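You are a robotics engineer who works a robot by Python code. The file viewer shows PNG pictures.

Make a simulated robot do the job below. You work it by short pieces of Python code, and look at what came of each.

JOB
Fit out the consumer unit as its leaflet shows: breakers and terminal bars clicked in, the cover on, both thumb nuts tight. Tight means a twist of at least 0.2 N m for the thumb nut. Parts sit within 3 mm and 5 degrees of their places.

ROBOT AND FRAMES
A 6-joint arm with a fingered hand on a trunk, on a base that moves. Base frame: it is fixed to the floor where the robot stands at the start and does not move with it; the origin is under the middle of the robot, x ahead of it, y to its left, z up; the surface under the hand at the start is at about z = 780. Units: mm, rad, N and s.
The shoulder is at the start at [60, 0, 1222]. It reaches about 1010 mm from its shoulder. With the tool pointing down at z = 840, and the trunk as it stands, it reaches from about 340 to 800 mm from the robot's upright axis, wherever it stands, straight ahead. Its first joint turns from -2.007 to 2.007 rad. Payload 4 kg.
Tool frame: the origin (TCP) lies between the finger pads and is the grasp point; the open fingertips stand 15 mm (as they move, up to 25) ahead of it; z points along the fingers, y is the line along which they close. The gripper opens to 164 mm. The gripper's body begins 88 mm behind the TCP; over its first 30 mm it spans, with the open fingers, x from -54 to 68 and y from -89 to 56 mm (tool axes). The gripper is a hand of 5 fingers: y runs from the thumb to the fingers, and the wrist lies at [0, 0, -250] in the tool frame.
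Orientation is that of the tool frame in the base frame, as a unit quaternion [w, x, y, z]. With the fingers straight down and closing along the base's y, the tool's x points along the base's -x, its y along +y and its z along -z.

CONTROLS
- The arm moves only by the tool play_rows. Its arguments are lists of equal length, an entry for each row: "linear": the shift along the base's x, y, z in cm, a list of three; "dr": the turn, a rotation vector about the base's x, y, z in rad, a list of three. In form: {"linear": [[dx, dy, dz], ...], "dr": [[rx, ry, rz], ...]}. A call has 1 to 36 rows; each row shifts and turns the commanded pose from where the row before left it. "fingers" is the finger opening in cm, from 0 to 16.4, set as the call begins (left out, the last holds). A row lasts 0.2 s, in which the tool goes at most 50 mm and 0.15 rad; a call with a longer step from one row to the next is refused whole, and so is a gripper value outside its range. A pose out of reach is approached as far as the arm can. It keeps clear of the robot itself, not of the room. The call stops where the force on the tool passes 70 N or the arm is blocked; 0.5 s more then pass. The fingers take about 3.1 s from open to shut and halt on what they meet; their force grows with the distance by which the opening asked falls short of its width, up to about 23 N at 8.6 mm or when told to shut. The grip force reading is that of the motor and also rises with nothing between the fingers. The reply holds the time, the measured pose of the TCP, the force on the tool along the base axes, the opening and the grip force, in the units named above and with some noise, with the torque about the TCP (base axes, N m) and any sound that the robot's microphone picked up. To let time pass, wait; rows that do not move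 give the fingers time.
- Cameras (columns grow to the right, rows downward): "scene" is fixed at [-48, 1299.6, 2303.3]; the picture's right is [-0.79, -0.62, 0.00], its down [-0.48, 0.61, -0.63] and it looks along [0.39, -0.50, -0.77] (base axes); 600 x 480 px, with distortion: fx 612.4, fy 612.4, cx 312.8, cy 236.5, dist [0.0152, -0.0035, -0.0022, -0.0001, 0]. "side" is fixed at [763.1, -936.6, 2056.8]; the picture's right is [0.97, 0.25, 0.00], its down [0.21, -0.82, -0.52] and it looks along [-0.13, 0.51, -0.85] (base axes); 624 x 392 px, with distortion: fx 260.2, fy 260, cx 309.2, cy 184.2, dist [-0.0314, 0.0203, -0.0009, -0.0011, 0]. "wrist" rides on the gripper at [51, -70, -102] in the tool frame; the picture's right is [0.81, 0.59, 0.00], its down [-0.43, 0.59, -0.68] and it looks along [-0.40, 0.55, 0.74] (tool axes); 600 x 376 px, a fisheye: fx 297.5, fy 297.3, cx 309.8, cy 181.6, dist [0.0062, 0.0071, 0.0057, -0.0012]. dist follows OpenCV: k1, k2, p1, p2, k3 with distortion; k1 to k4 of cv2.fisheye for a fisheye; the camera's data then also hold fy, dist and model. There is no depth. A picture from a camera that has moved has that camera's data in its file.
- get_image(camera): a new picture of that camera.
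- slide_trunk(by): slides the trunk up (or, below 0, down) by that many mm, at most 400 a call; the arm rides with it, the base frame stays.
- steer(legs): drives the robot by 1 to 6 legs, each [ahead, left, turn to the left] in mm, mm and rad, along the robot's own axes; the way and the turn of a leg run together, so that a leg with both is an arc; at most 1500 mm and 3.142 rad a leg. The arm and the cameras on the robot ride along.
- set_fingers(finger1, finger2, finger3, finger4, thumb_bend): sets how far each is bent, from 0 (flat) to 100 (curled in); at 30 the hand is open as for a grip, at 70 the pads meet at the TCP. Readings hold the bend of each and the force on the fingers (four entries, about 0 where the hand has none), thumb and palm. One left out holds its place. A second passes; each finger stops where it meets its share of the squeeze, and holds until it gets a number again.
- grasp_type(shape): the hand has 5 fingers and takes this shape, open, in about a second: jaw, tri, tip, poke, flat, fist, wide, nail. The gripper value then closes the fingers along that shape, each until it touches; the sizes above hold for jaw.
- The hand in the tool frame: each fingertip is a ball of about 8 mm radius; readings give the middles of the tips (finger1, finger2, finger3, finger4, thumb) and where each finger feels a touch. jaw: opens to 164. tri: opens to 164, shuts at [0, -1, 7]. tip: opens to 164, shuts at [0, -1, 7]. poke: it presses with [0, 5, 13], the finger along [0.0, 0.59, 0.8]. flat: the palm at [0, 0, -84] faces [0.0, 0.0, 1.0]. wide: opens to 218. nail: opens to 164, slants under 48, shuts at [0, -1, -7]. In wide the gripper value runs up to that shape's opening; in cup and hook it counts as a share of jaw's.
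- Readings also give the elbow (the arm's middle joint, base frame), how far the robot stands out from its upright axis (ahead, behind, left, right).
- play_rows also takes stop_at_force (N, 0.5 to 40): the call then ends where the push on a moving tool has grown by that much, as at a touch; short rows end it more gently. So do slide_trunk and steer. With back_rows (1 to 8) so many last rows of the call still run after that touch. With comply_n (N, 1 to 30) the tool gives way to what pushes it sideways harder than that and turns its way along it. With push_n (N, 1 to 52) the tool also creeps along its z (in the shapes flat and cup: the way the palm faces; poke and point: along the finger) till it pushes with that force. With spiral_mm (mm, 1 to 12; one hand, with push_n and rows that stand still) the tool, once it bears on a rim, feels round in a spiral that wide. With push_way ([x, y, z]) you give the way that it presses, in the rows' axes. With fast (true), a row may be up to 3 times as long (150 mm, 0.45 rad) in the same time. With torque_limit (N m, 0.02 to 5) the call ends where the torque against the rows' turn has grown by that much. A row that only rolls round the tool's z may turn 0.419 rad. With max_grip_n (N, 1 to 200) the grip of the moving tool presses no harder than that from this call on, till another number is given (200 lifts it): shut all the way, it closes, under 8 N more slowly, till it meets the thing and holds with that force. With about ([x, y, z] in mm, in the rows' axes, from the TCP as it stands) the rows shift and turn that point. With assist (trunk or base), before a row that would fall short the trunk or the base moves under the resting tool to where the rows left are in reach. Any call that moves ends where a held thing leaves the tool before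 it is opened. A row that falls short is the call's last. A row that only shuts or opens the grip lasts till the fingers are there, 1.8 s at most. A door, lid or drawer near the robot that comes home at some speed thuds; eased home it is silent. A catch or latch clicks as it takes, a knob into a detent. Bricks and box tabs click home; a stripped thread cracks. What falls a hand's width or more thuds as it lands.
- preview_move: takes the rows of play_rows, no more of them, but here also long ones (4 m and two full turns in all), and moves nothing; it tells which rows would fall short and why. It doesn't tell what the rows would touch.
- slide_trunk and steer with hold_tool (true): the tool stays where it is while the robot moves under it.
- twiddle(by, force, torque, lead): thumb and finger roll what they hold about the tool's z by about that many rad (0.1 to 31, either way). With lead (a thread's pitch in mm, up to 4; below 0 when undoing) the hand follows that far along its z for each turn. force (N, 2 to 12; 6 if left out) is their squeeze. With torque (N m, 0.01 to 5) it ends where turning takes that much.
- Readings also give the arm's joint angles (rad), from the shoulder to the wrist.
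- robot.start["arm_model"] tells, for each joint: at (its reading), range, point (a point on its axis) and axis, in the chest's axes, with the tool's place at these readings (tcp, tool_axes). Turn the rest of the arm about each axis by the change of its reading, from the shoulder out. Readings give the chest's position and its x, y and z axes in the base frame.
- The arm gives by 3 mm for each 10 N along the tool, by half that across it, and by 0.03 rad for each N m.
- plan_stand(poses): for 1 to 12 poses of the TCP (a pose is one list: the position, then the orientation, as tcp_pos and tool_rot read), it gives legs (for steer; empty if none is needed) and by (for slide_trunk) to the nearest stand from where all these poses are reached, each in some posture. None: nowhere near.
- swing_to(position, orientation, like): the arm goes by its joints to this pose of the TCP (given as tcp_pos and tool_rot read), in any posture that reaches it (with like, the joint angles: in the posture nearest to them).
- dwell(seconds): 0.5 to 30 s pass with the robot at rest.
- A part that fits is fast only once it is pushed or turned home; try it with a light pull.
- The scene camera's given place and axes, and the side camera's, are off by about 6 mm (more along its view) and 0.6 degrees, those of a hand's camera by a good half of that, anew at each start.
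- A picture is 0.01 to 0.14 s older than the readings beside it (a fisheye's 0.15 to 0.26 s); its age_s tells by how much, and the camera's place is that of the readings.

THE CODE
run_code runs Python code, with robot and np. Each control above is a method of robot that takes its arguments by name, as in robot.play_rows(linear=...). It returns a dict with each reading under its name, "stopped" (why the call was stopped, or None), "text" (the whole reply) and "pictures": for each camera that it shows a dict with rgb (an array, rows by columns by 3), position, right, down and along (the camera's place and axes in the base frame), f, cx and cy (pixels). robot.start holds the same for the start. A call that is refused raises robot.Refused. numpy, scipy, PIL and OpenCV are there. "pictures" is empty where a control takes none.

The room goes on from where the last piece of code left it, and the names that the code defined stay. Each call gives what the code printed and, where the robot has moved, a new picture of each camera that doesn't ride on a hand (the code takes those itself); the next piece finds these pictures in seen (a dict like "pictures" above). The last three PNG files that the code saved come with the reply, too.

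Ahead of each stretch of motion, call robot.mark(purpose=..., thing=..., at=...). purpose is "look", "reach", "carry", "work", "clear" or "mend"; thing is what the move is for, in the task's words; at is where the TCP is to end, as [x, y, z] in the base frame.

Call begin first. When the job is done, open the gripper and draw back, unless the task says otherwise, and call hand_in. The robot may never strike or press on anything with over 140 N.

Request:
begin()

```text
The code runs in /workdir/runs/start0.
time_s: 0.0
tcp_pos: [325.5, -405.1, 1099.8]
tool_rot: [0.0, 0.0, 1.0, 0.0]
wrist_force: [-0.3, 0.3, 0.4]
moment: [-0.01, 0.02, 0.03]
opening: 163.9
grip_force: 0.0
shape: jaw
bend: [30.0, 30.0, 30.0, 30.0, 30.0]
finger forces: [0.0, 0.0, 0.0, 0.0, 0.0, 0.1]
fingertips: [[84.8, -27.3, 7.0], [53.4, 72.8, 7.0], [-52.8, 72.9, 7.6], [-85.3, -28.2, 7.3], [0.4, -89.2, 6.5]]
joint angles: [0.993, 0.267, 0.0, 1.92, 0.0, 0.955, -2.564]
elbow: [133.4, -109.4, 1549.2]
trunk travel left (down, up): [-750.0, 240.0]
robot x, y, heading: [-1.6, -0.8, 0.005]
stands out: [421.0, 308.0, 308.0, 504.0]
chest position: [1.1, -0.7, 1221.4]
chest axes: [[1.0, 0.0, -0.0005], [0.0, 1.0, 0.0005], [0.0005, -0.0005, 1.0]]
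at 0 s; pictures: scene, side
```

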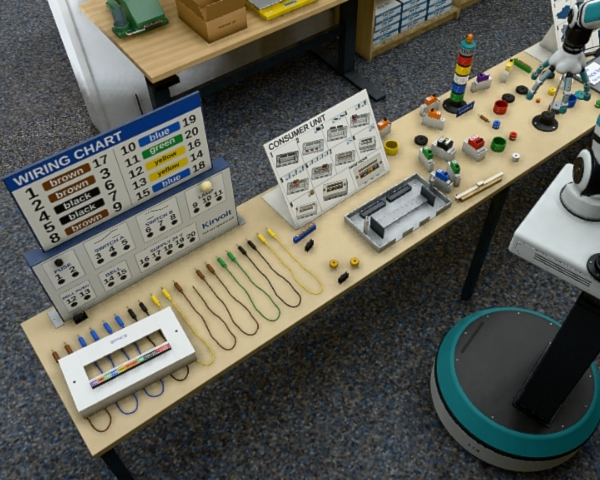

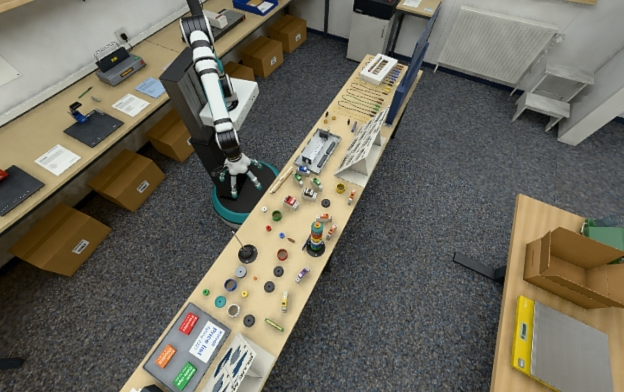

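```python
from PIL import Image
import cv2, os
print(robot.start.keys())
print(robot.start['arm_model'])
def save(rgb,name,box=None,s=1):
    im=Image.fromarray(rgb)
    if box: im=im.crop(box)
    if s!=1: im=im.resize((int(im.width*s),int(im.height*s)),Image.LANCZOS)
    im.save(name)
P=robot.start['pictures']
print({k:{a:b for a,b in v.items() if a!='rgb'} for k,v in P.items()})
save(P['scene']['rgb'],'a.png',(250,70,530,300),4)
save(P['side']['rgb'],'b.png',(220,40,430,330),4)
w=robot.get_image(camera='wrist')
print(w.keys())
W=w['pictures']['wrist']
print({a:b for a,b in W.items() if a!='rgb'})
save(W['rgb'],'c.png',None,2)
```

```text
dict_keys(['stopped', 'text', 'time_s', 'tcp_pos', 'tool_rot', 'wrist_force', 'moment', 'opening', 'grip_force', 'shape', 'bend', 'finger forces', 'fingertips', 'joint angles', 'elbow', 'trunk travel left (down, up)', 'robot x, y, heading', 'stands out', 'chest position', 'chest axes', 'pictures', 'arm_model'])
{'at': [0.99327, 0.26634, 0.0, 1.92021, -0.00017, 0.95504, -2.56406], 'range': [[-1.95477, 1.95477], [-0.31416, 2.70526], [0.0, 0.0], [0.03491, 2.56563], [-2.86234, 2.86234], [-1.41372, 1.41372], [-3.00197, 3.00197]], 'point': [[59.4, 0.6, -99.6], [59.3, 0.6, 0.4], [74.5, -22.7, 102.5], [130.4, -108.5, 330.5], [200.3, -215.8, 287.7], [322.9, -403.9, 129.1], [322.9, -403.9, 59.1]], 'axis': [[0.0005, -0.0005, -1.0], [0.8378, 0.5459, 0.0002], [0.0, 0.0, 0.0], [0.8378, 0.5459, 0.0002], [0.446, -0.6842, -0.577], [0.8378, 0.546, 0.0001], [0.0005, -0.0006, -1.0]], 'slides': [False, False, False, False, False, False, False], 'tcp': [323.0, -404.1, -120.9], 'tool_axes': [[-1.0, 0.0, -0.0005], [0.0, 1.0, -0.0006], [0.0005, -0.0006, -1.0]]}
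{'scene': {'position': array([ -48. , 1299.6, 2303.3]), 'right': array([-0.7881, -0.6155,  0.    ]), 'down': array([-0.4763,  0.6099, -0.6334]), 'along': array([ 0.3899, -0.4992, -0.7738]), 'f': 612.4, 'cx': 312.8, 'cy': 236.5, 'fy': 612.4, 'dist': array([ 0.0152, -0.0035, -0.0022, -0.0001,  0.    ]), 'model': 'radial', 'age_s': 0.105}, 'wrist': {'position': array([ 273.9, -474.3, 1202.1]), 'right': array([-8.093e-01,  5.874e-01,  1.000e-04]), 'down': array([0.4325, 0.5958, 0.6767]), 'along': array([ 0.3973,  0.5478, -0.7363]), 'f': 297.5, 'cx': 309.8, 'cy': 181.6, 'fy': 297.3, 'dist': array([ 0.0062,  0.0071,  0.0057, -0.0012]), 'model': 'fisheye', 'age_s': 0.218}, 'side': {'position': array([ 763.1, -936.6, 2056.8]), 'right': array([0.9677, 0.2522, 0.    ]), 'down': array([ 0.2147, -0.8241, -0.5242]), 'along': array([-0.1322,  0.5073, -0.8516]), 'f': 260.2, 'cx': 309.2, 'cy': 184.2, 'fy': 260.0, 'dist': array([-0.0314,  0.0203, -0.0009, -0.0011,  0.    ]), 'model': 'radial', 'age_s': 0.088}}
dict_keys(['stopped', 'text', 'taken', 'pictures'])
{'position': array([ 273.9, -474.3, 1202.1]), 'right': array([-8.093e-01,  5.874e-01,  1.000e-04]), 'down': array([0.4325, 0.5958, 0.6767]), 'along': array([ 0.3973,  0.5478, -0.7363]), 'f': 297.5, 'cx': 309.8, 'cy': 181.6, 'fy': 297.3, 'dist': array([ 0.0062,  0.0071,  0.0057, -0.0012]), 'model': 'fisheye', 'age_s': 0.218}
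at 0 s; pictures: a.png, b.png, c.png
```

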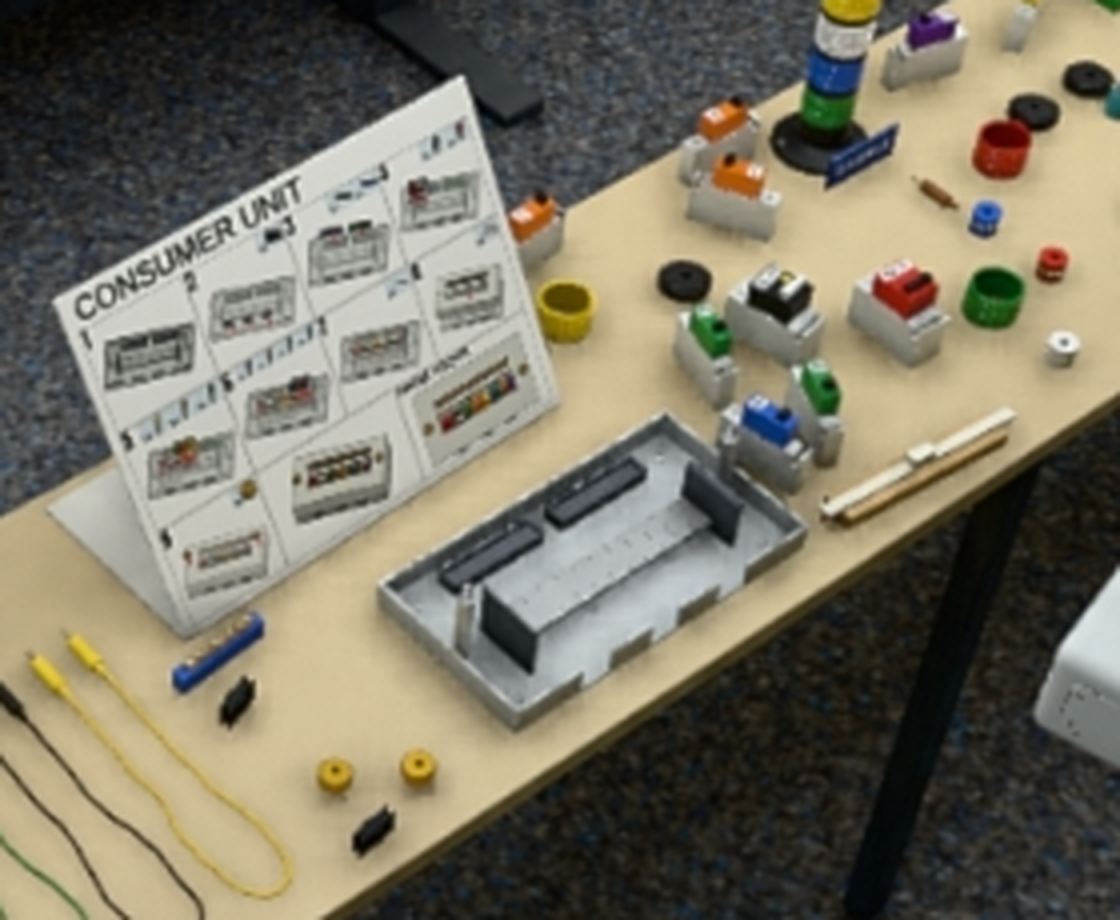

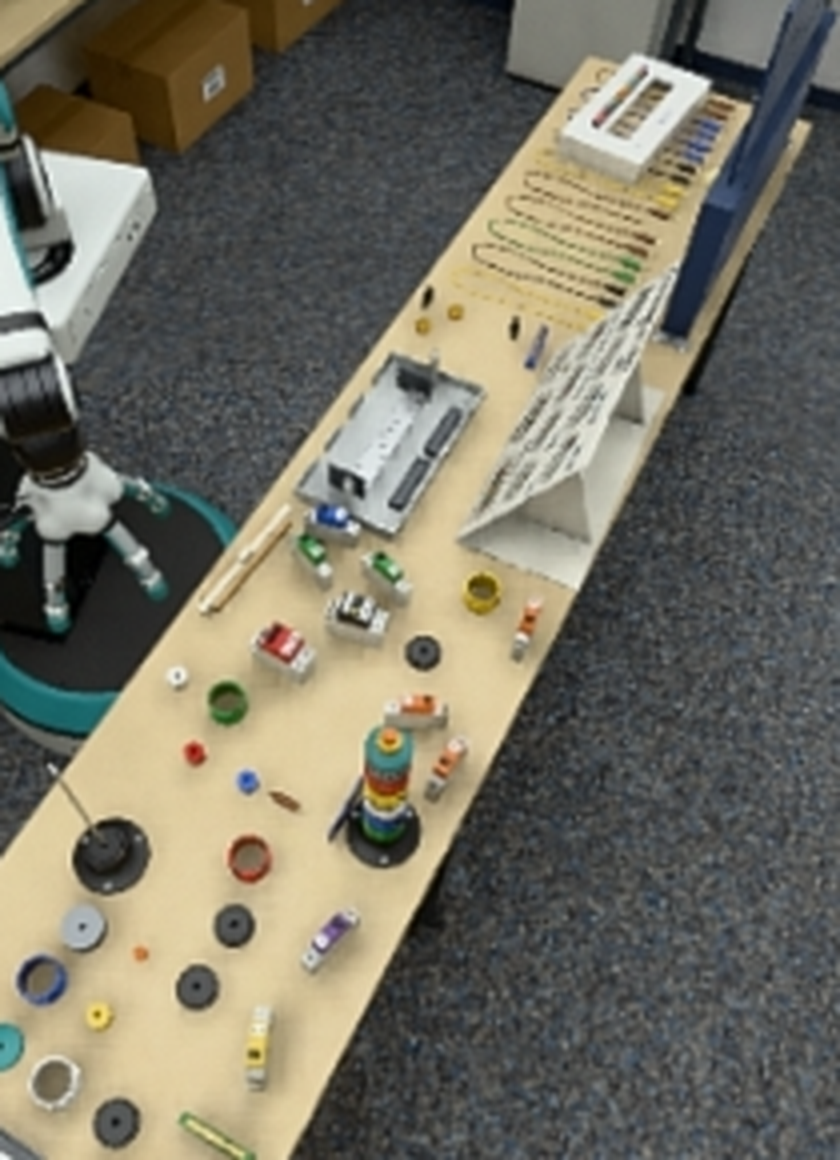

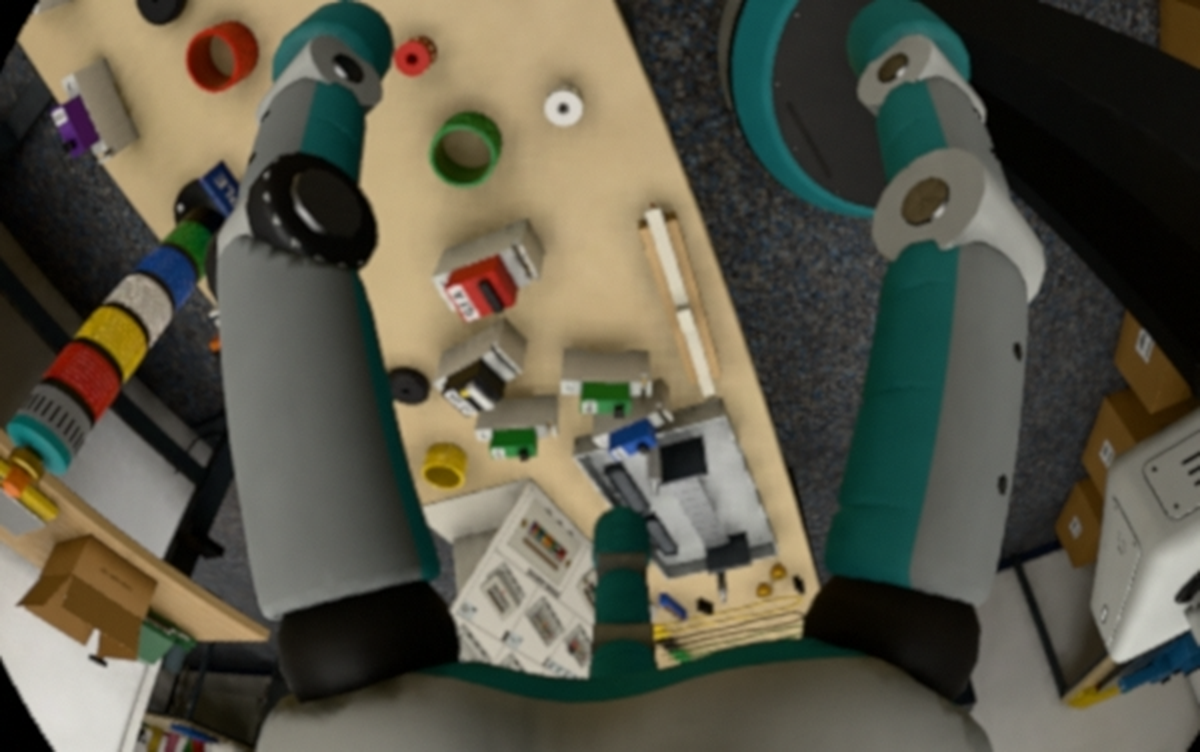

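```python
import time, pickle
from scipy.spatial.transform import Rotation as Rot
def Kof(c): return np.array([[c['f'],0,c['cx']],[0,c['fy'],c['cy']],[0,0,1.]])
def Rof(c):
    R=np.array([c['right'],c['down'],c['along']],float)
    U,_,Vt=np.linalg.svd(R); return U@Vt
def proj(c,X):
    X=np.asarray(X,float); sh=X.shape[:-1]; X=X.reshape(-1,3)
    Y=(X-c['position'])@Rof(c).T
    d=np.asarray(c['dist'],float)
    if c['model']=='fisheye':
        r=np.hypot(Y[:,0],Y[:,1]); th=np.arctan2(r,Y[:,2]); t2=th*th
        td=th*(1+d[0]*t2+d[1]*t2**2+d[2]*t2**3+d[3]*t2**4)
        s=td/np.maximum(r,1e-9); x=Y[:,0]*s; y=Y[:,1]*s
    else:
        a=Y[:,0]/Y[:,2]; b=Y[:,1]/Y[:,2]; r2=a*a+b*b
        k=1+d[0]*r2+d[1]*r2**2+d[4]*r2**3
        x=a*k+2*d[2]*a*b+d[3]*(r2+2*a*a); y=b*k+d[2]*(r2+2*b*b)+2*d[3]*a*b
    return np.stack([c['f']*x+c['cx'],c['fy']*y+c['cy']],-1).reshape(sh+(2,))
def ray(c,uv):
    uv=np.asarray(uv,float); d=np.asarray(c['dist'],float)
    x=(uv[0]-c['cx'])/c['f']; y=(uv[1]-c['cy'])/c['fy']
    if c['model']=='fisheye':
        td=np.hypot(x,y); th=td
        for _ in range(30):
            t2=th*th; th=td/(1+d[0]*t2+d[1]*t2**2+d[2]*t2**3+d[3]*t2**4)
        v=np.array([x/max(td,1e-9)*np.sin(th),y/max(td,1e-9)*np.sin(th),np.cos(th)])
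    else:
        p=cv2.undistortPoints(uv.reshape(1,1,2),Kof(c),d).ravel(); v=np.array([p[0],p[1],1.]); v/=np.linalg.norm(v)
    return Rof(c).T@v
def onz(c,uv,z):
    r=ray(c,uv); p=np.asarray(c['position'],float); return p+r*(z-p[2])/r[2]
def tri(obs):
    A=np.zeros((3,3)); b=np.zeros(3)
    for c,uv in obs:
        r=ray(c,uv); M=np.eye(3)-np.outer(r,r); A+=M; b+=M@c['position']
    X=np.linalg.solve(A,b)
    return X,[np.round(proj(c,X)-uv,1) for c,uv in obs]
def ortho(c,x0,x1,y0,y1,z,s=2,rgb=None,grid=50,name=None):
    # picture: up = +x, left = +y
    xs=x1-np.arange(int((x1-x0)*s))/s; ys=y1-np.arange(int((y1-y0)*s))/s
    X,Y=np.meshgrid(xs,ys,indexing='ij')
    uv=proj(c,np.stack([X,Y,np.full_like(X,z)],-1)).astype(np.float32)
    im=cv2.remap(c['rgb'] if rgb is None else rgb,uv[...,0],uv[...,1],cv2.INTER_CUBIC)
    im=np.ascontiguousarray(im)
    if grid:
        for x in np.arange(np.ceil(x0/grid)*grid,x1,grid):
            r=int(round((x1-x)*s)); cv2.line(im,(0,r),(8,r),(255,0,255),1); cv2.putText(im,str(int(x)),(10,r+4),0,0.4,(255,0,255),1)
            for y in np.arange(np.ceil(y0/grid)*grid,y1,grid):
                q=int(round((y1-y)*s)); cv2.drawMarker(im,(q,r),(255,0,255),cv2.MARKER_CROSS,5,1)
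        for y in np.arange(np.ceil(y0/grid)*grid,y1,grid):
            q=int(round((y1-y)*s)); cv2.putText(im,str(int(y)),(q-12,12),0,0.4,(255,0,255),1)
    if name: Image.fromarray(im).save(name)
    return im
def avgimg(cam,n=8):
    cs=[robot.get_image(camera=cam)['pictures'][cam] for _ in range(n)]
    c=dict(cs[-1]); c['rgb']=np.clip(np.mean([k['rgb'].astype(float) for k in cs],0)+.5,0,255).astype(np.uint8)
    for k in ('position','right','down','along'): c[k]=np.mean([q[k] for q in cs],0)
    return c
S0=avgimg('scene',12); D0=avgimg('side',12); W0=avgimg('wrist',8)
ortho(S0,350,950,-700,1150,780,0.9,grid=100,name='a.png')
ortho(D0,350,950,-700,1150,780,0.9,grid=100,name='b.png')
save(S0['rgb'],'c.png',(255,80,400,235),8)
print(robot.get_image(camera='scene')['text'])
```

```text
taken
at 0 s; pictures: a.png, b.png, c.png
```

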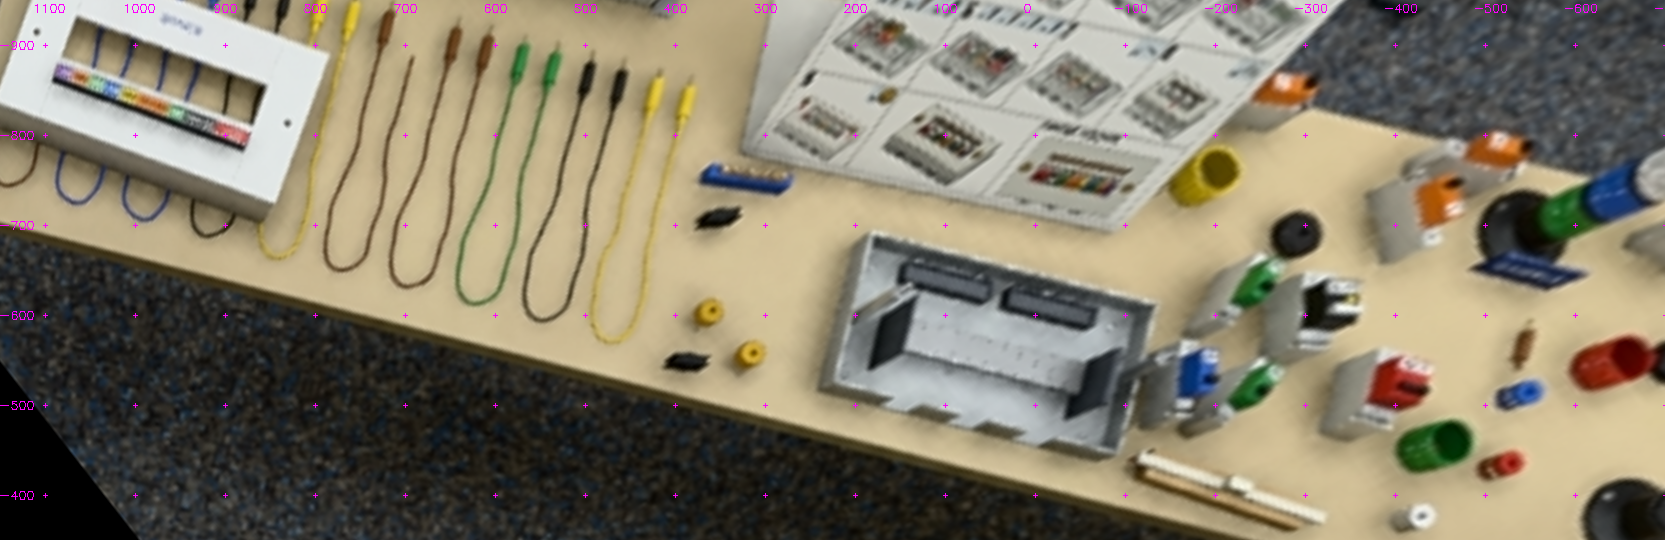

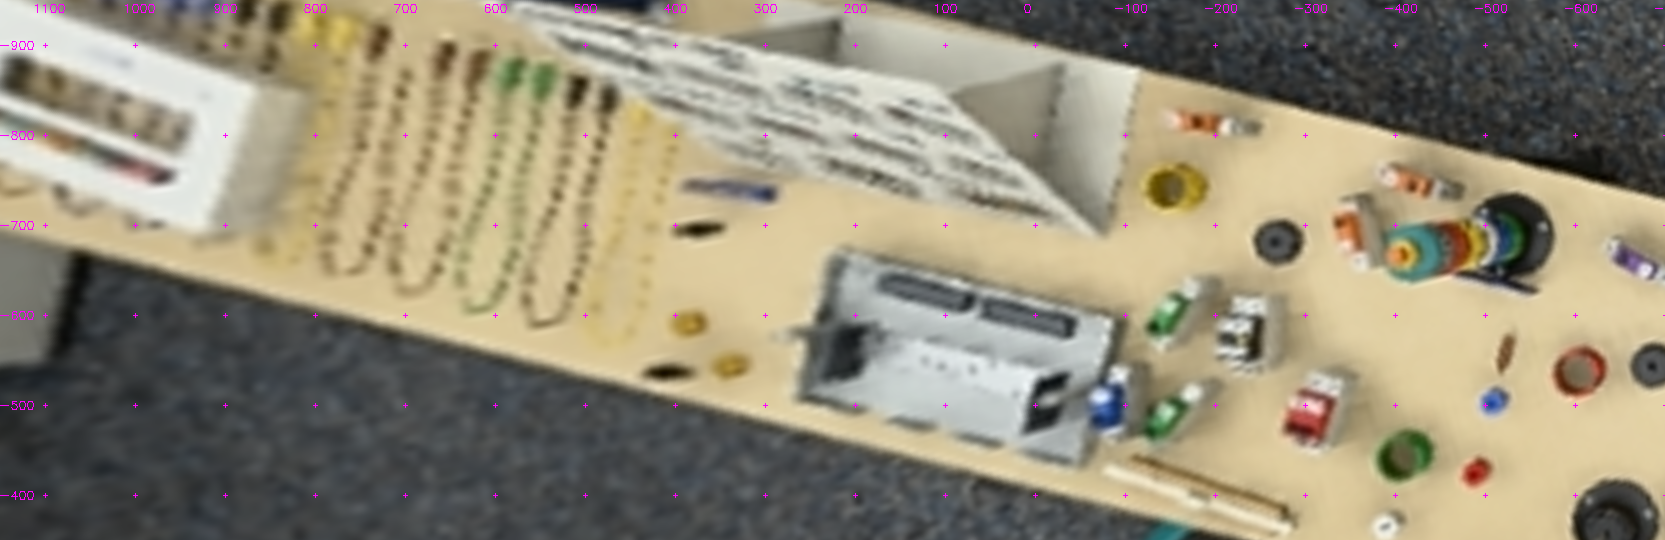

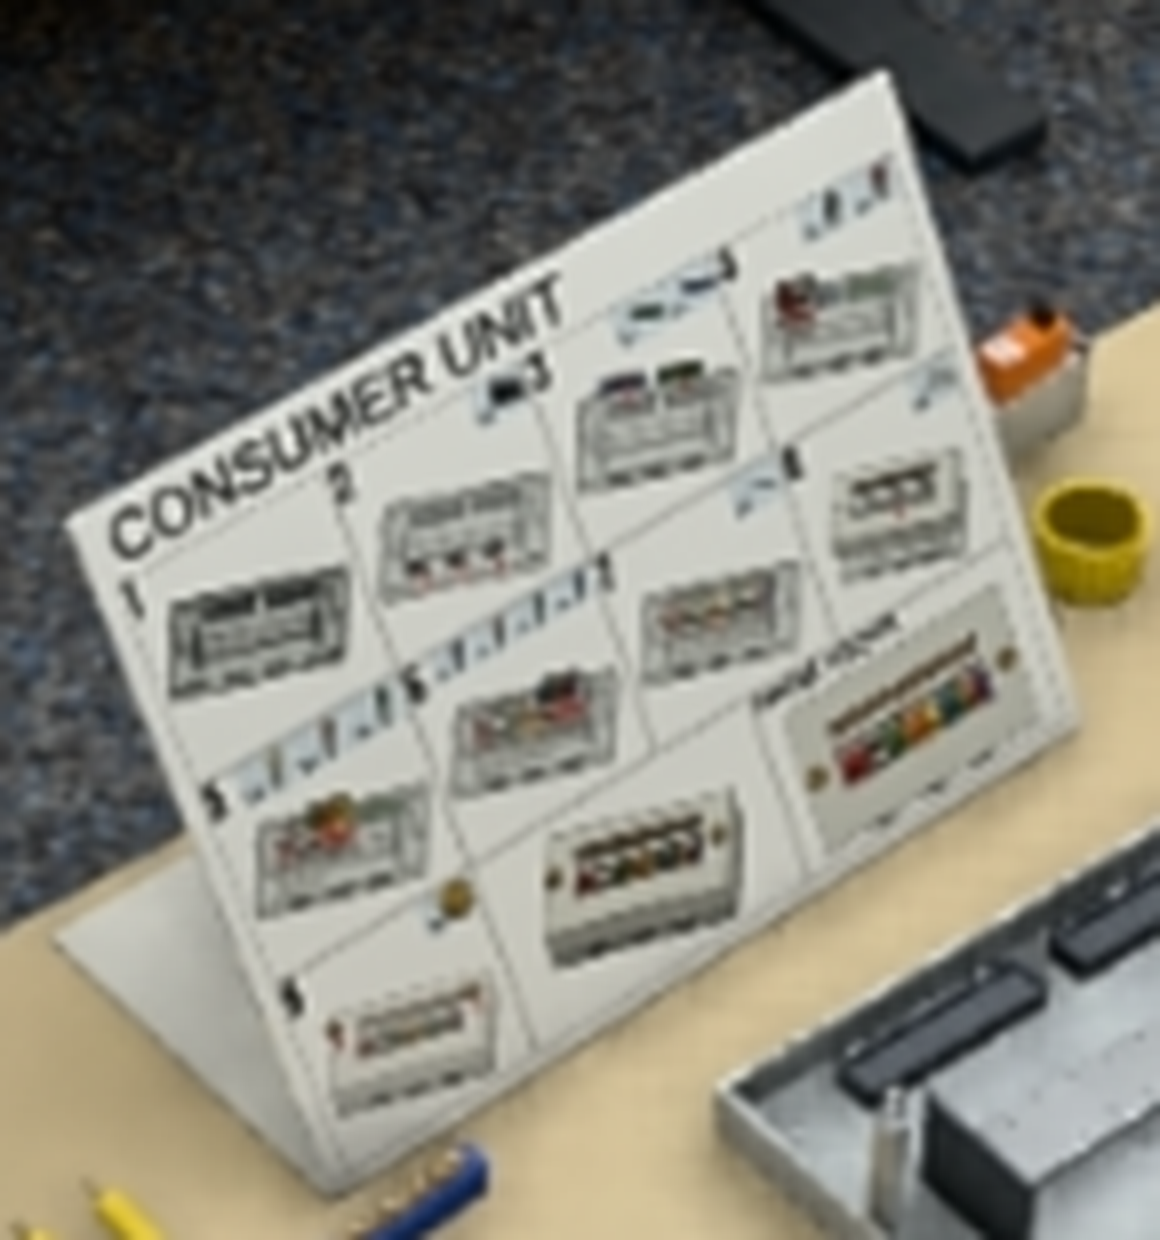

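```python
ortho(D0,100,800,-1500,-300,780,1.3,grid=100,name='a.png')
ortho(S0,550,1250,300,1400,780,1.4,grid=100,name='b.png')
save(S0['rgb'],'c.png',(400,0,600,200),6)
```

```text
at 0 s; pictures: a.png, b.png, c.png
```

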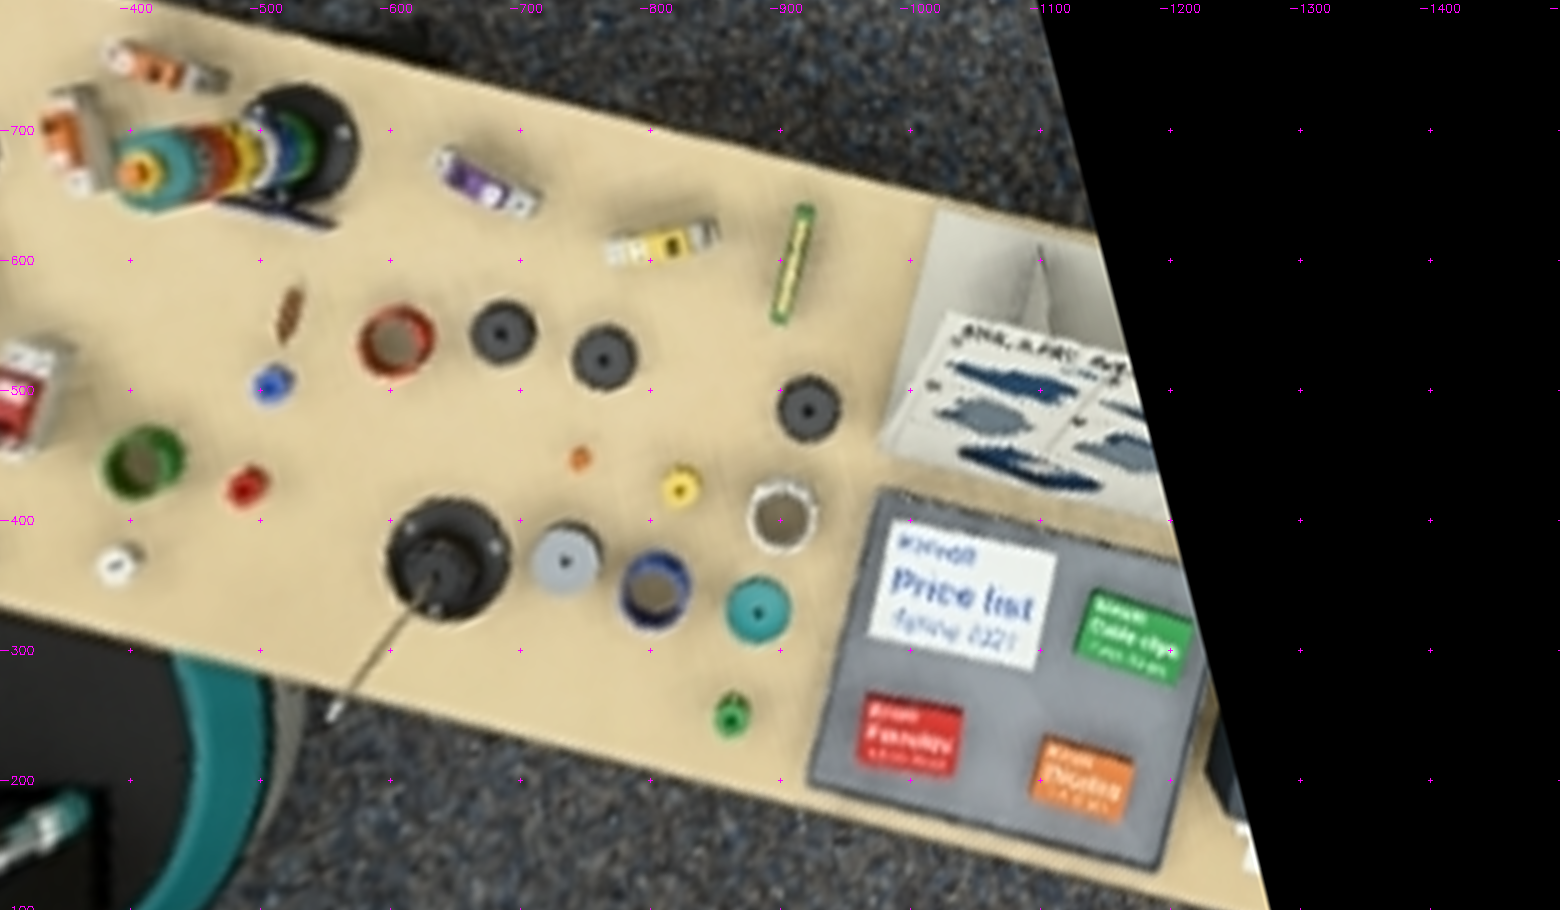

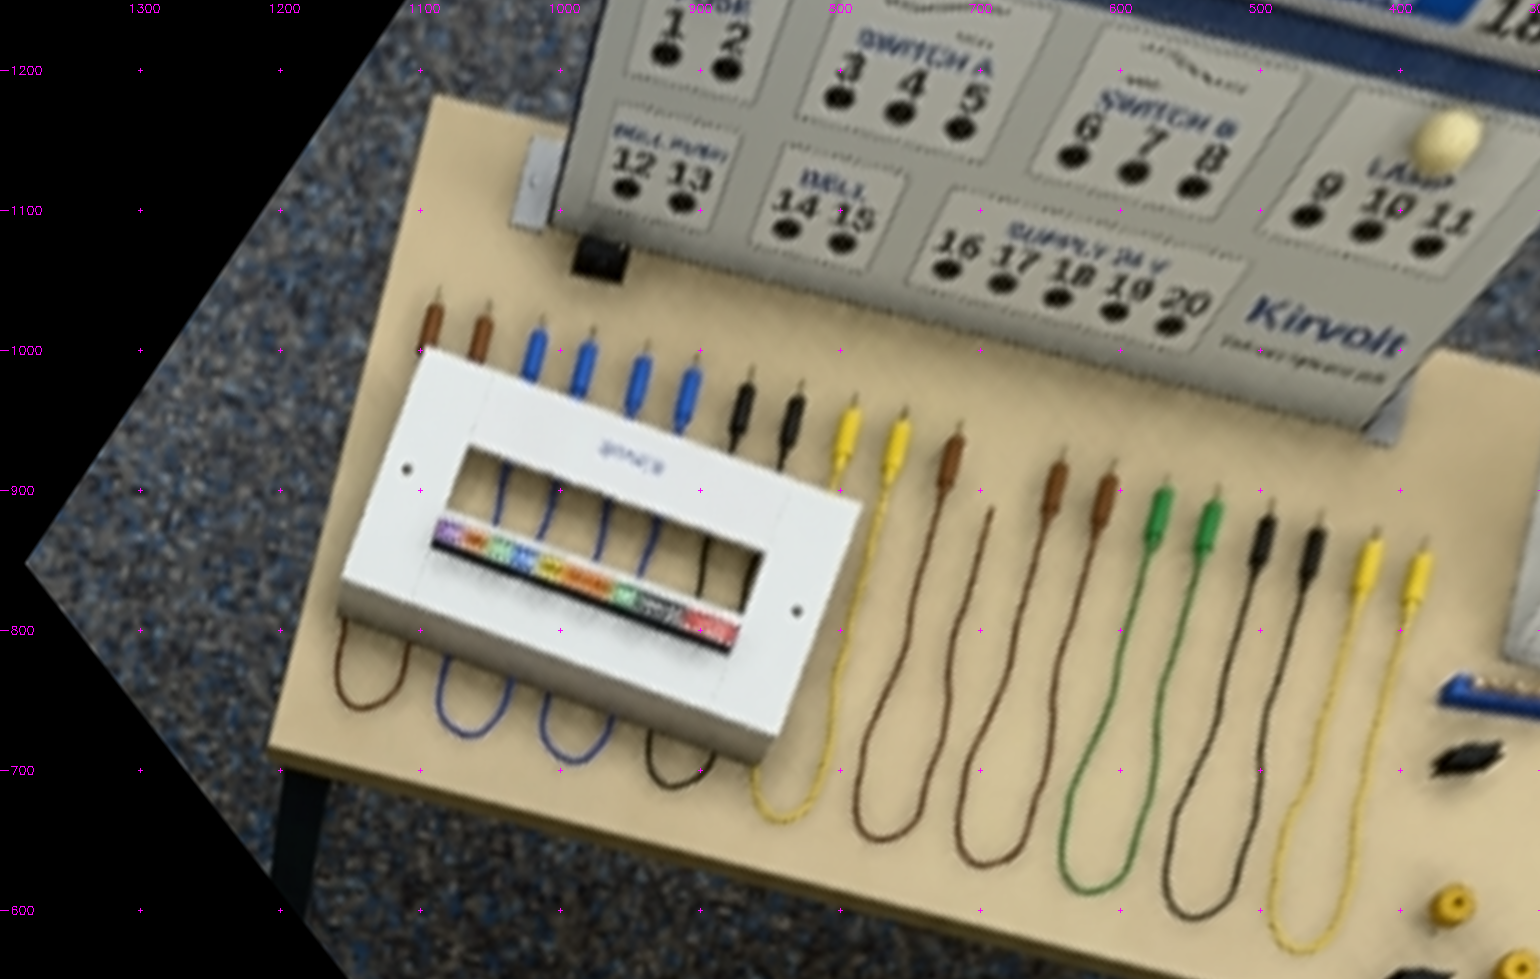

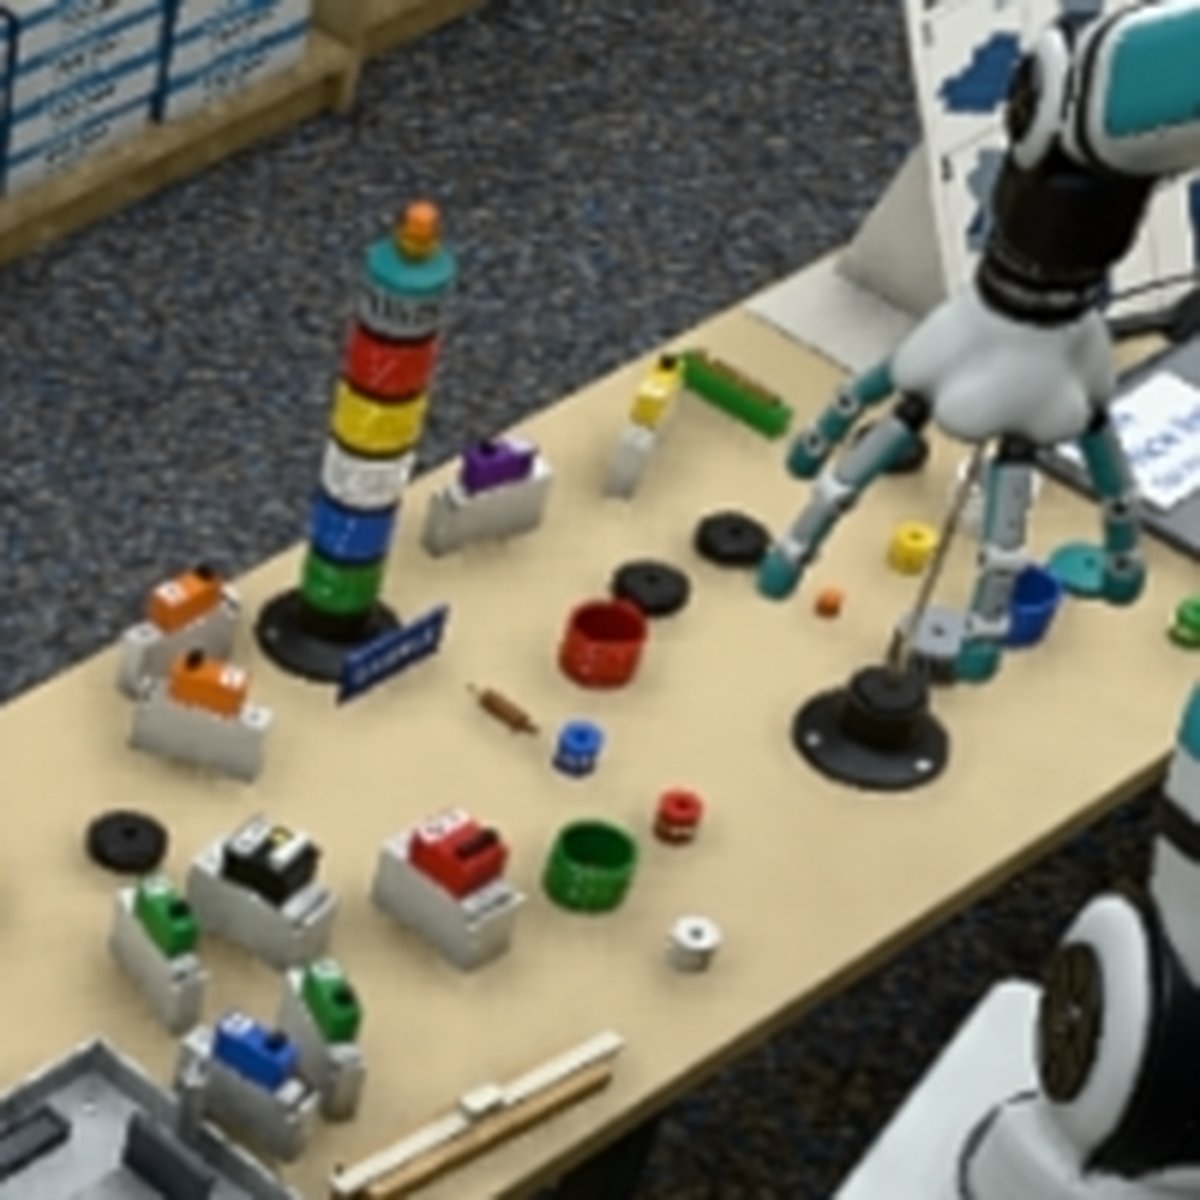

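```python
np.set_printoptions(precision=2,suppress=True,linewidth=160)
def px(X,Y,x0,y0,s): return np.array([X/s+x0-.5,Y/s+y0-.5])
sc=lambda X,Y: px(X,Y,255,80,8); sd=lambda X,Y: px(X,Y,220,40,4)
print('TR',tri([(S0,sc(885,68)),(D0,sd(583,470))]))
print('BR',tri([(S0,sc(1085,728)),(D0,sd(458,541))]))
print('TL',tri([(S0,sc(65,520)),(D0,sd(675,262))]))
print('BL',onz(S0,sc(330,1197),780))
s2=lambda X,Y: px(X,Y,400,0,6)
print('tower top',tri([(S0,s2(422,215)),(D0,sd(389,738))]))
print('red top',tri([(S0,s2(460,845)),(D0,sd(283,644))]))
print('white sleeve',tri([(S0,s2(695,933)),(D0,sd(177,677)),(W0,px(563,107,0,0,2))]))
print('black disc',tri([(S0,s2(127,835)),(D0,sd(423,652)),(W0,px(408,385,0,0,2))]))
print('rod top',onz(D0,sd(52,767),1050), onz(D0,sd(52,767),1000))
save(D0['rgb'],'a.png',(270,100,380,230),9)
save(S0['rgb'],'b.png',(285,165,465,295),7)
```

```text
TR (array([ 834.43, -114.44, 1048.02]), [array([0.8, 0.4]), array([ 0.6, -0.1])])
BR (array([688.48, -81.05, 786.53]), [array([-0.5, -0.2]), array([-0.3,  0.1])])
TL (array([ 915.71,  297.84, 1043.65]), [array([2.8, 1.8]), array([ 1.8, -0.7])])
BL [782.16 326.6  780.  ]
tower top (array([ 689.28, -533.43, 1089.22]), [array([0., 0.]), array([ 0., -0.])])
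red top (array([ 503.  , -338.39,  845.93]), [array([-0.3, -0.1]), array([-0.2,  0. ])])
white sleeve (array([ 374.24, -398.76,  807.76]), [array([-0.9, -0.6]), array([ 0.4, -0.6]), array([ 1.3, -4.4])])
black disc (array([ 682.23, -276.24,  797.32]), [array([0.3, 0.4]), array([ 0.1, -0.2]), array([-0.9, -0. ])])
rod top [ 359.85 -635.62 1050.  ] [ 339.83 -620.67 1000.  ]
at 0 s; pictures: a.png, b.png
```

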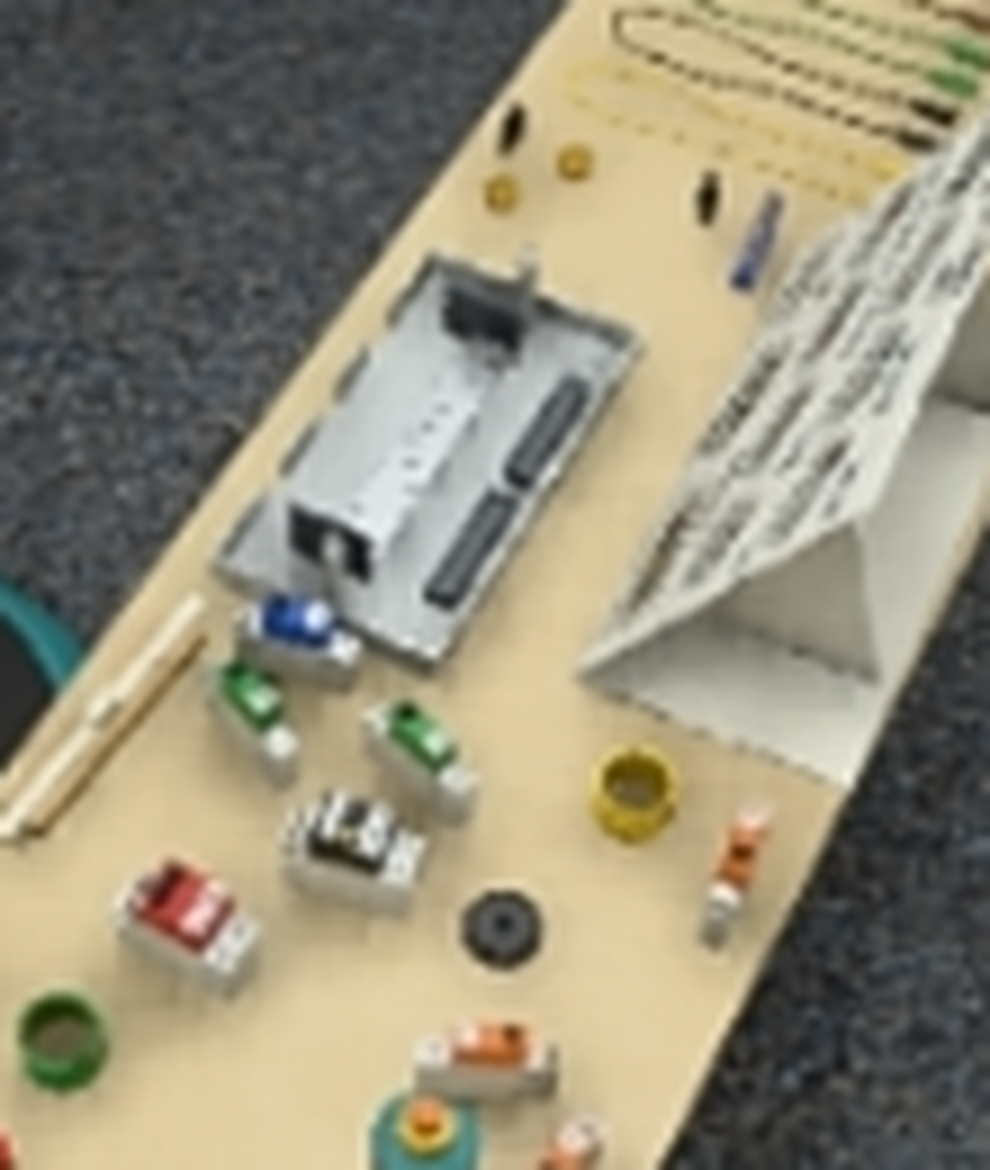

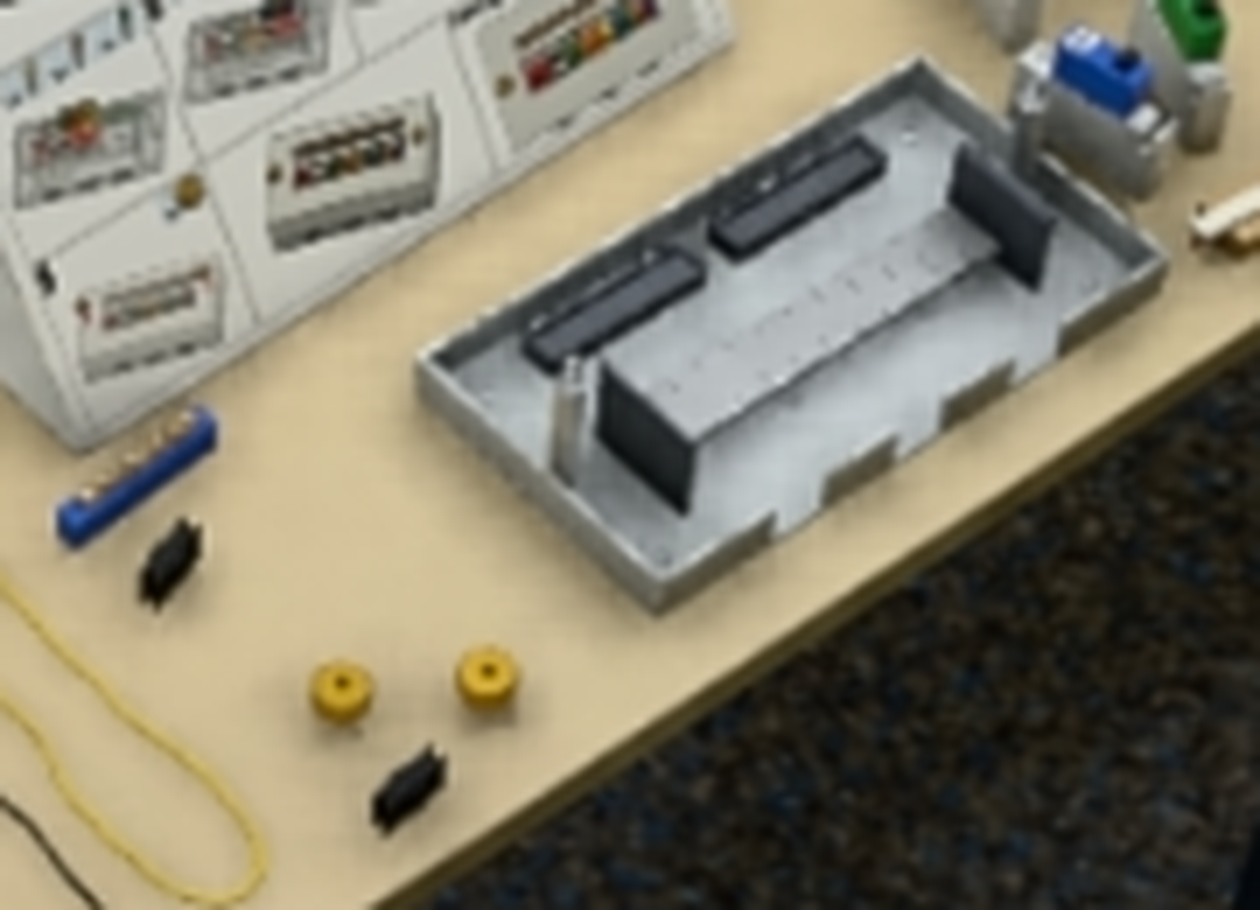

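```python
R0=np.diag([-1.,1,-1])
def Rz(deg): return Rot.from_euler('z',deg,degrees=True).as_matrix()
def Rq(q): return Rot.from_quat([q[1],q[2],q[3],q[0]]).as_matrix()
def qR(R):
    q=Rot.from_matrix(R).as_quat(); return [float(q[3]),float(q[0]),float(q[1]),float(q[2])]
def Rdown(psi): return Rz(psi)@R0
def psi_of(R): return np.degrees(np.arctan2(-R[0,1],R[1,1]))
ST={'last':robot.start}; LOG=[]
def upd(r,show=True):
    if 'tcp_pos' in r:
        ST['last']=r; LOG.append({k:v for k,v in r.items() if k!='pictures'})
    if show: brief(r)
    return r
def brief(r):
    R=Rq(r['tool_rot'])
    print('t',r['time_s'],'tcp',np.array(r['tcp_pos']),'psi %.1f'%psi_of(R),'z',R[:,2].round(3),'F',np.array(r['wrist_force']),'M',np.array(r['moment']),'open',r['opening'],'grip',r['grip_force'],'ff',r['finger forces'],'stop',r['stopped'])
    known=('time_s','tcp_pos','tool_rot','wrist_force','moment','opening','grip_force','shape','bend','finger forces','fingertips','joint angles','elbow','trunk travel','robot x','stands out','chest ')
    ex=[l for l in r['text'].split('\n') if l.strip() and not l.startswith(known)]
    if ex: print('   >>',' | '.join(ex))
def pose():
    r=ST['last']; return np.array(r['tcp_pos'],float),Rq(r['tool_rot'])
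CAMP=np.array([51,-70,-102.]); 
print(robot.start['text'])
def path_rows(wps,vmax=40,wmax=0.12,start=None,blend=40,ease=True,nmin=1):
    # wps: list of (pos,R or None); rounded corners, eased ends
    p,R=start if start is not None else pose()
    Ps=[np.array(p,float)];Rs=[R]
    for q,Q in wps: Ps.append(np.array(q,float)); Rs.append(Rs[-1] if Q is None else Q)
    # dense samples in "row time"
    T=[0]
    for i in range(1,len(Ps)):
        a=np.linalg.norm(Rot.from_matrix(Rs[i]@Rs[i-1].T).as_rotvec())
        T.append(T[-1]+max(np.linalg.norm(Ps[i]-Ps[i-1])/vmax,a/wmax,1e-3))
    T=np.array(T)
    def at(t):
        i=min(max(np.searchsorted(T,t,'right')-1,0),len(T)-2); f=np.clip((t-T[i])/(T[i+1]-T[i]),0,1)
        rv=Rot.from_matrix(Rs[i+1]@Rs[i].T).as_rotvec()
        return Ps[i]+f*(Ps[i+1]-Ps[i]),Rot.from_rotvec(rv*f).as_matrix()@Rs[i]
    n=max(int(np.ceil(T[-1]+(1.5 if ease else 0))),nmin)
    w=np.ones(n)
    if ease and n>=4: w[0]=w[-1]=0.4; w[1]=w[-2]=0.85
    ts=np.cumsum(w)/w.sum()*T[-1]
    lin=[];dr=[];pp,RR=Ps[0],Rs[0]
    for k,t in enumerate(ts):
        q,Q=at(t)
        if blend and k<n-1:
            h=min(blend/vmax,t,T[-1]-t); q=np.mean([at(t+d)[0] for d in np.linspace(-h,h,9)],0)
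        lin.append(((q-pp)/10).tolist()); dr.append(Rot.from_matrix(Q@RR.T).as_rotvec().tolist()); pp,RR=q,Q
    return lin,dr
def prev(wps,**k):
    lin,dr=path_rows(wps,**k); r=robot.preview_move(linear=lin,dr=dr); print(len(lin),'rows:',r['text']); return r
def go(wps,vmax=40,wmax=0.12,blend=40,ease=True,nmin=1,show=True,**k):
    lin,dr=path_rows(wps,vmax,wmax,None,blend,ease,nmin)
    r=None
    for i in range(0,len(lin),36):
        r=upd(robot.play_rows(linear=lin[i:i+36],dr=dr[i:i+36],**k),show)
        if r['stopped']: break
    return r
def look_pose(cam,heading,tilt):
    R=Rdown(heading-54.05); ax=R@np.array([0.8093,0.5874,0])
    Rt=Rot.from_rotvec(-ax*np.radians(tilt)).as_matrix()@R
    return np.array(cam,float)-Rt@CAMP,Rt
p1,R1=look_pose([545,70,1075],-13,14)
print(p1,R1@np.array([-0.397,0.548,0.736]))
prev([(p1,R1)])
```

```text
time_s: 0.0
tcp_pos: [325.5, -405.1, 1099.8]
tool_rot: [0.0, 0.0, 1.0, 0.0]
wrist_force: [-0.3, 0.3, 0.4]
moment: [-0.01, 0.02, 0.03]
opening: 163.9
grip_force: 0.0
shape: jaw
bend: [30.0, 30.0, 30.0, 30.0, 30.0]
finger forces: [0.0, 0.0, 0.0, 0.0, 0.0, 0.1]
fingertips: [[84.8, -27.3, 7.0], [53.4, 72.8, 7.0], [-52.8, 72.9, 7.6], [-85.3, -28.2, 7.3], [0.4, -89.2, 6.5]]
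joint angles: [0.993, 0.267, 0.0, 1.92, 0.0, 0.955, -2.564]
elbow: [133.4, -109.4, 1549.2]
trunk travel left (down, up): [-750.0, 240.0]
robot x, y, heading: [-1.6, -0.8, 0.005]
stands out: [421.0, 308.0, 308.0, 504.0]
chest position: [1.1, -0.7, 1221.4]
chest axes: [[1.0, 0.0, -0.0005], [0.0, 1.0, 0.0005], [0.0005, -0.0005, 1.0]]
[650.88  45.35 996.98] [ 0.81 -0.19 -0.55]
16 rows: every row is in reach
fingertips at the last pose, as now bent (base frame): [[593.0, 113.0, 973.0], [696.0, 123.0, 998.0], [736.0, 26.0, 1013.0], [657.0, -43.0, 997.0], [570.0, 10.0, 973.0]]
at 0 s; pictures: scene, side
```

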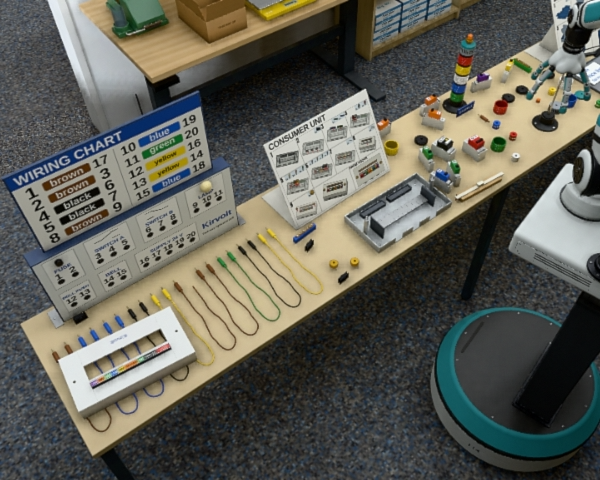

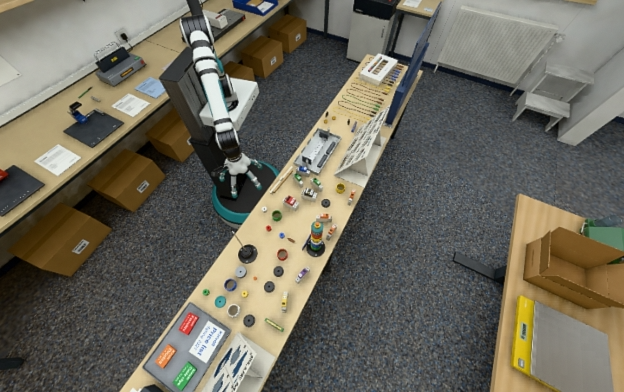

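```python
PICS={}
def shot(name,n=6,s=2,show=True):
    c=avgimg('wrist',n); c['state']={k:v for k,v in ST['last'].items() if k not in('pictures',)}; PICS[name]=c
    pickle.dump(PICS,open('pics.pkl','wb'))
    if show: save(c['rgb'],name+'.png',None,s)
    return c
robot.mark(purpose='look',thing='leaflet',at=p1.tolist())
r=upd(robot.grasp_type(shape='tip')); print(r['fingertips'],r['bend'])
p0,R00=pose()
Rm=Rot.from_rotvec(Rot.from_matrix(R1@R00.T).as_rotvec()*0.55).as_matrix()@R00
go([(p0+0.55*(p1-p0),Rm)])
shot('w1')
go([(p1,R1)])
shot('w2',s=2.5)
```

```text
t 0.9 tcp [ 325.5 -404.9 1100.1] psi -0.0 z [ 0.  0. -1.] F [-0.2  0.  -0.5] M [-0.02 -0.02  0.01] open 163.9 grip 0.2 ff [0.1, 0.0, 0.1, 0.1, 0.1, 0.0] stop None
[[111.9, -35.8, -10.2], [53.4, 72.8, 7.0], [-52.8, 72.9, 7.6], [-111.4, -36.1, -9.7], [0.4, -89.2, 6.5]] [0.0, 30.0, 30.0, 0.0, 22.0]
t 4.1 tcp [ 502.6 -157.6 1045. ] psi -36.2 z [ 0.14  0.01 -0.99] F [-0.3  0.2 -0.8] M [0.   0.02 0.02] open 163.8 grip 0.0 ff [0.0, 0.0, 0.0, 0.0, 0.1, 0.1] stop None
   >> joints allow a turn about the tool's z of: [4.363, -1.571]
t 6.1 tcp [651.3  46.5 995.4] psi -66.6 z [ 0.24 -0.06 -0.97] F [-0.1  0.8  1. ] M [0.01 0.02 0.  ] open 163.8 grip 0.1 ff [0.0, 0.0, 0.1, 0.0, 0.1, 0.1] stop None
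   >> joints allow a turn about the tool's z of: [3.142, -2.793]
at 6 s; pictures: scene, side, w1.png, w2.png
```

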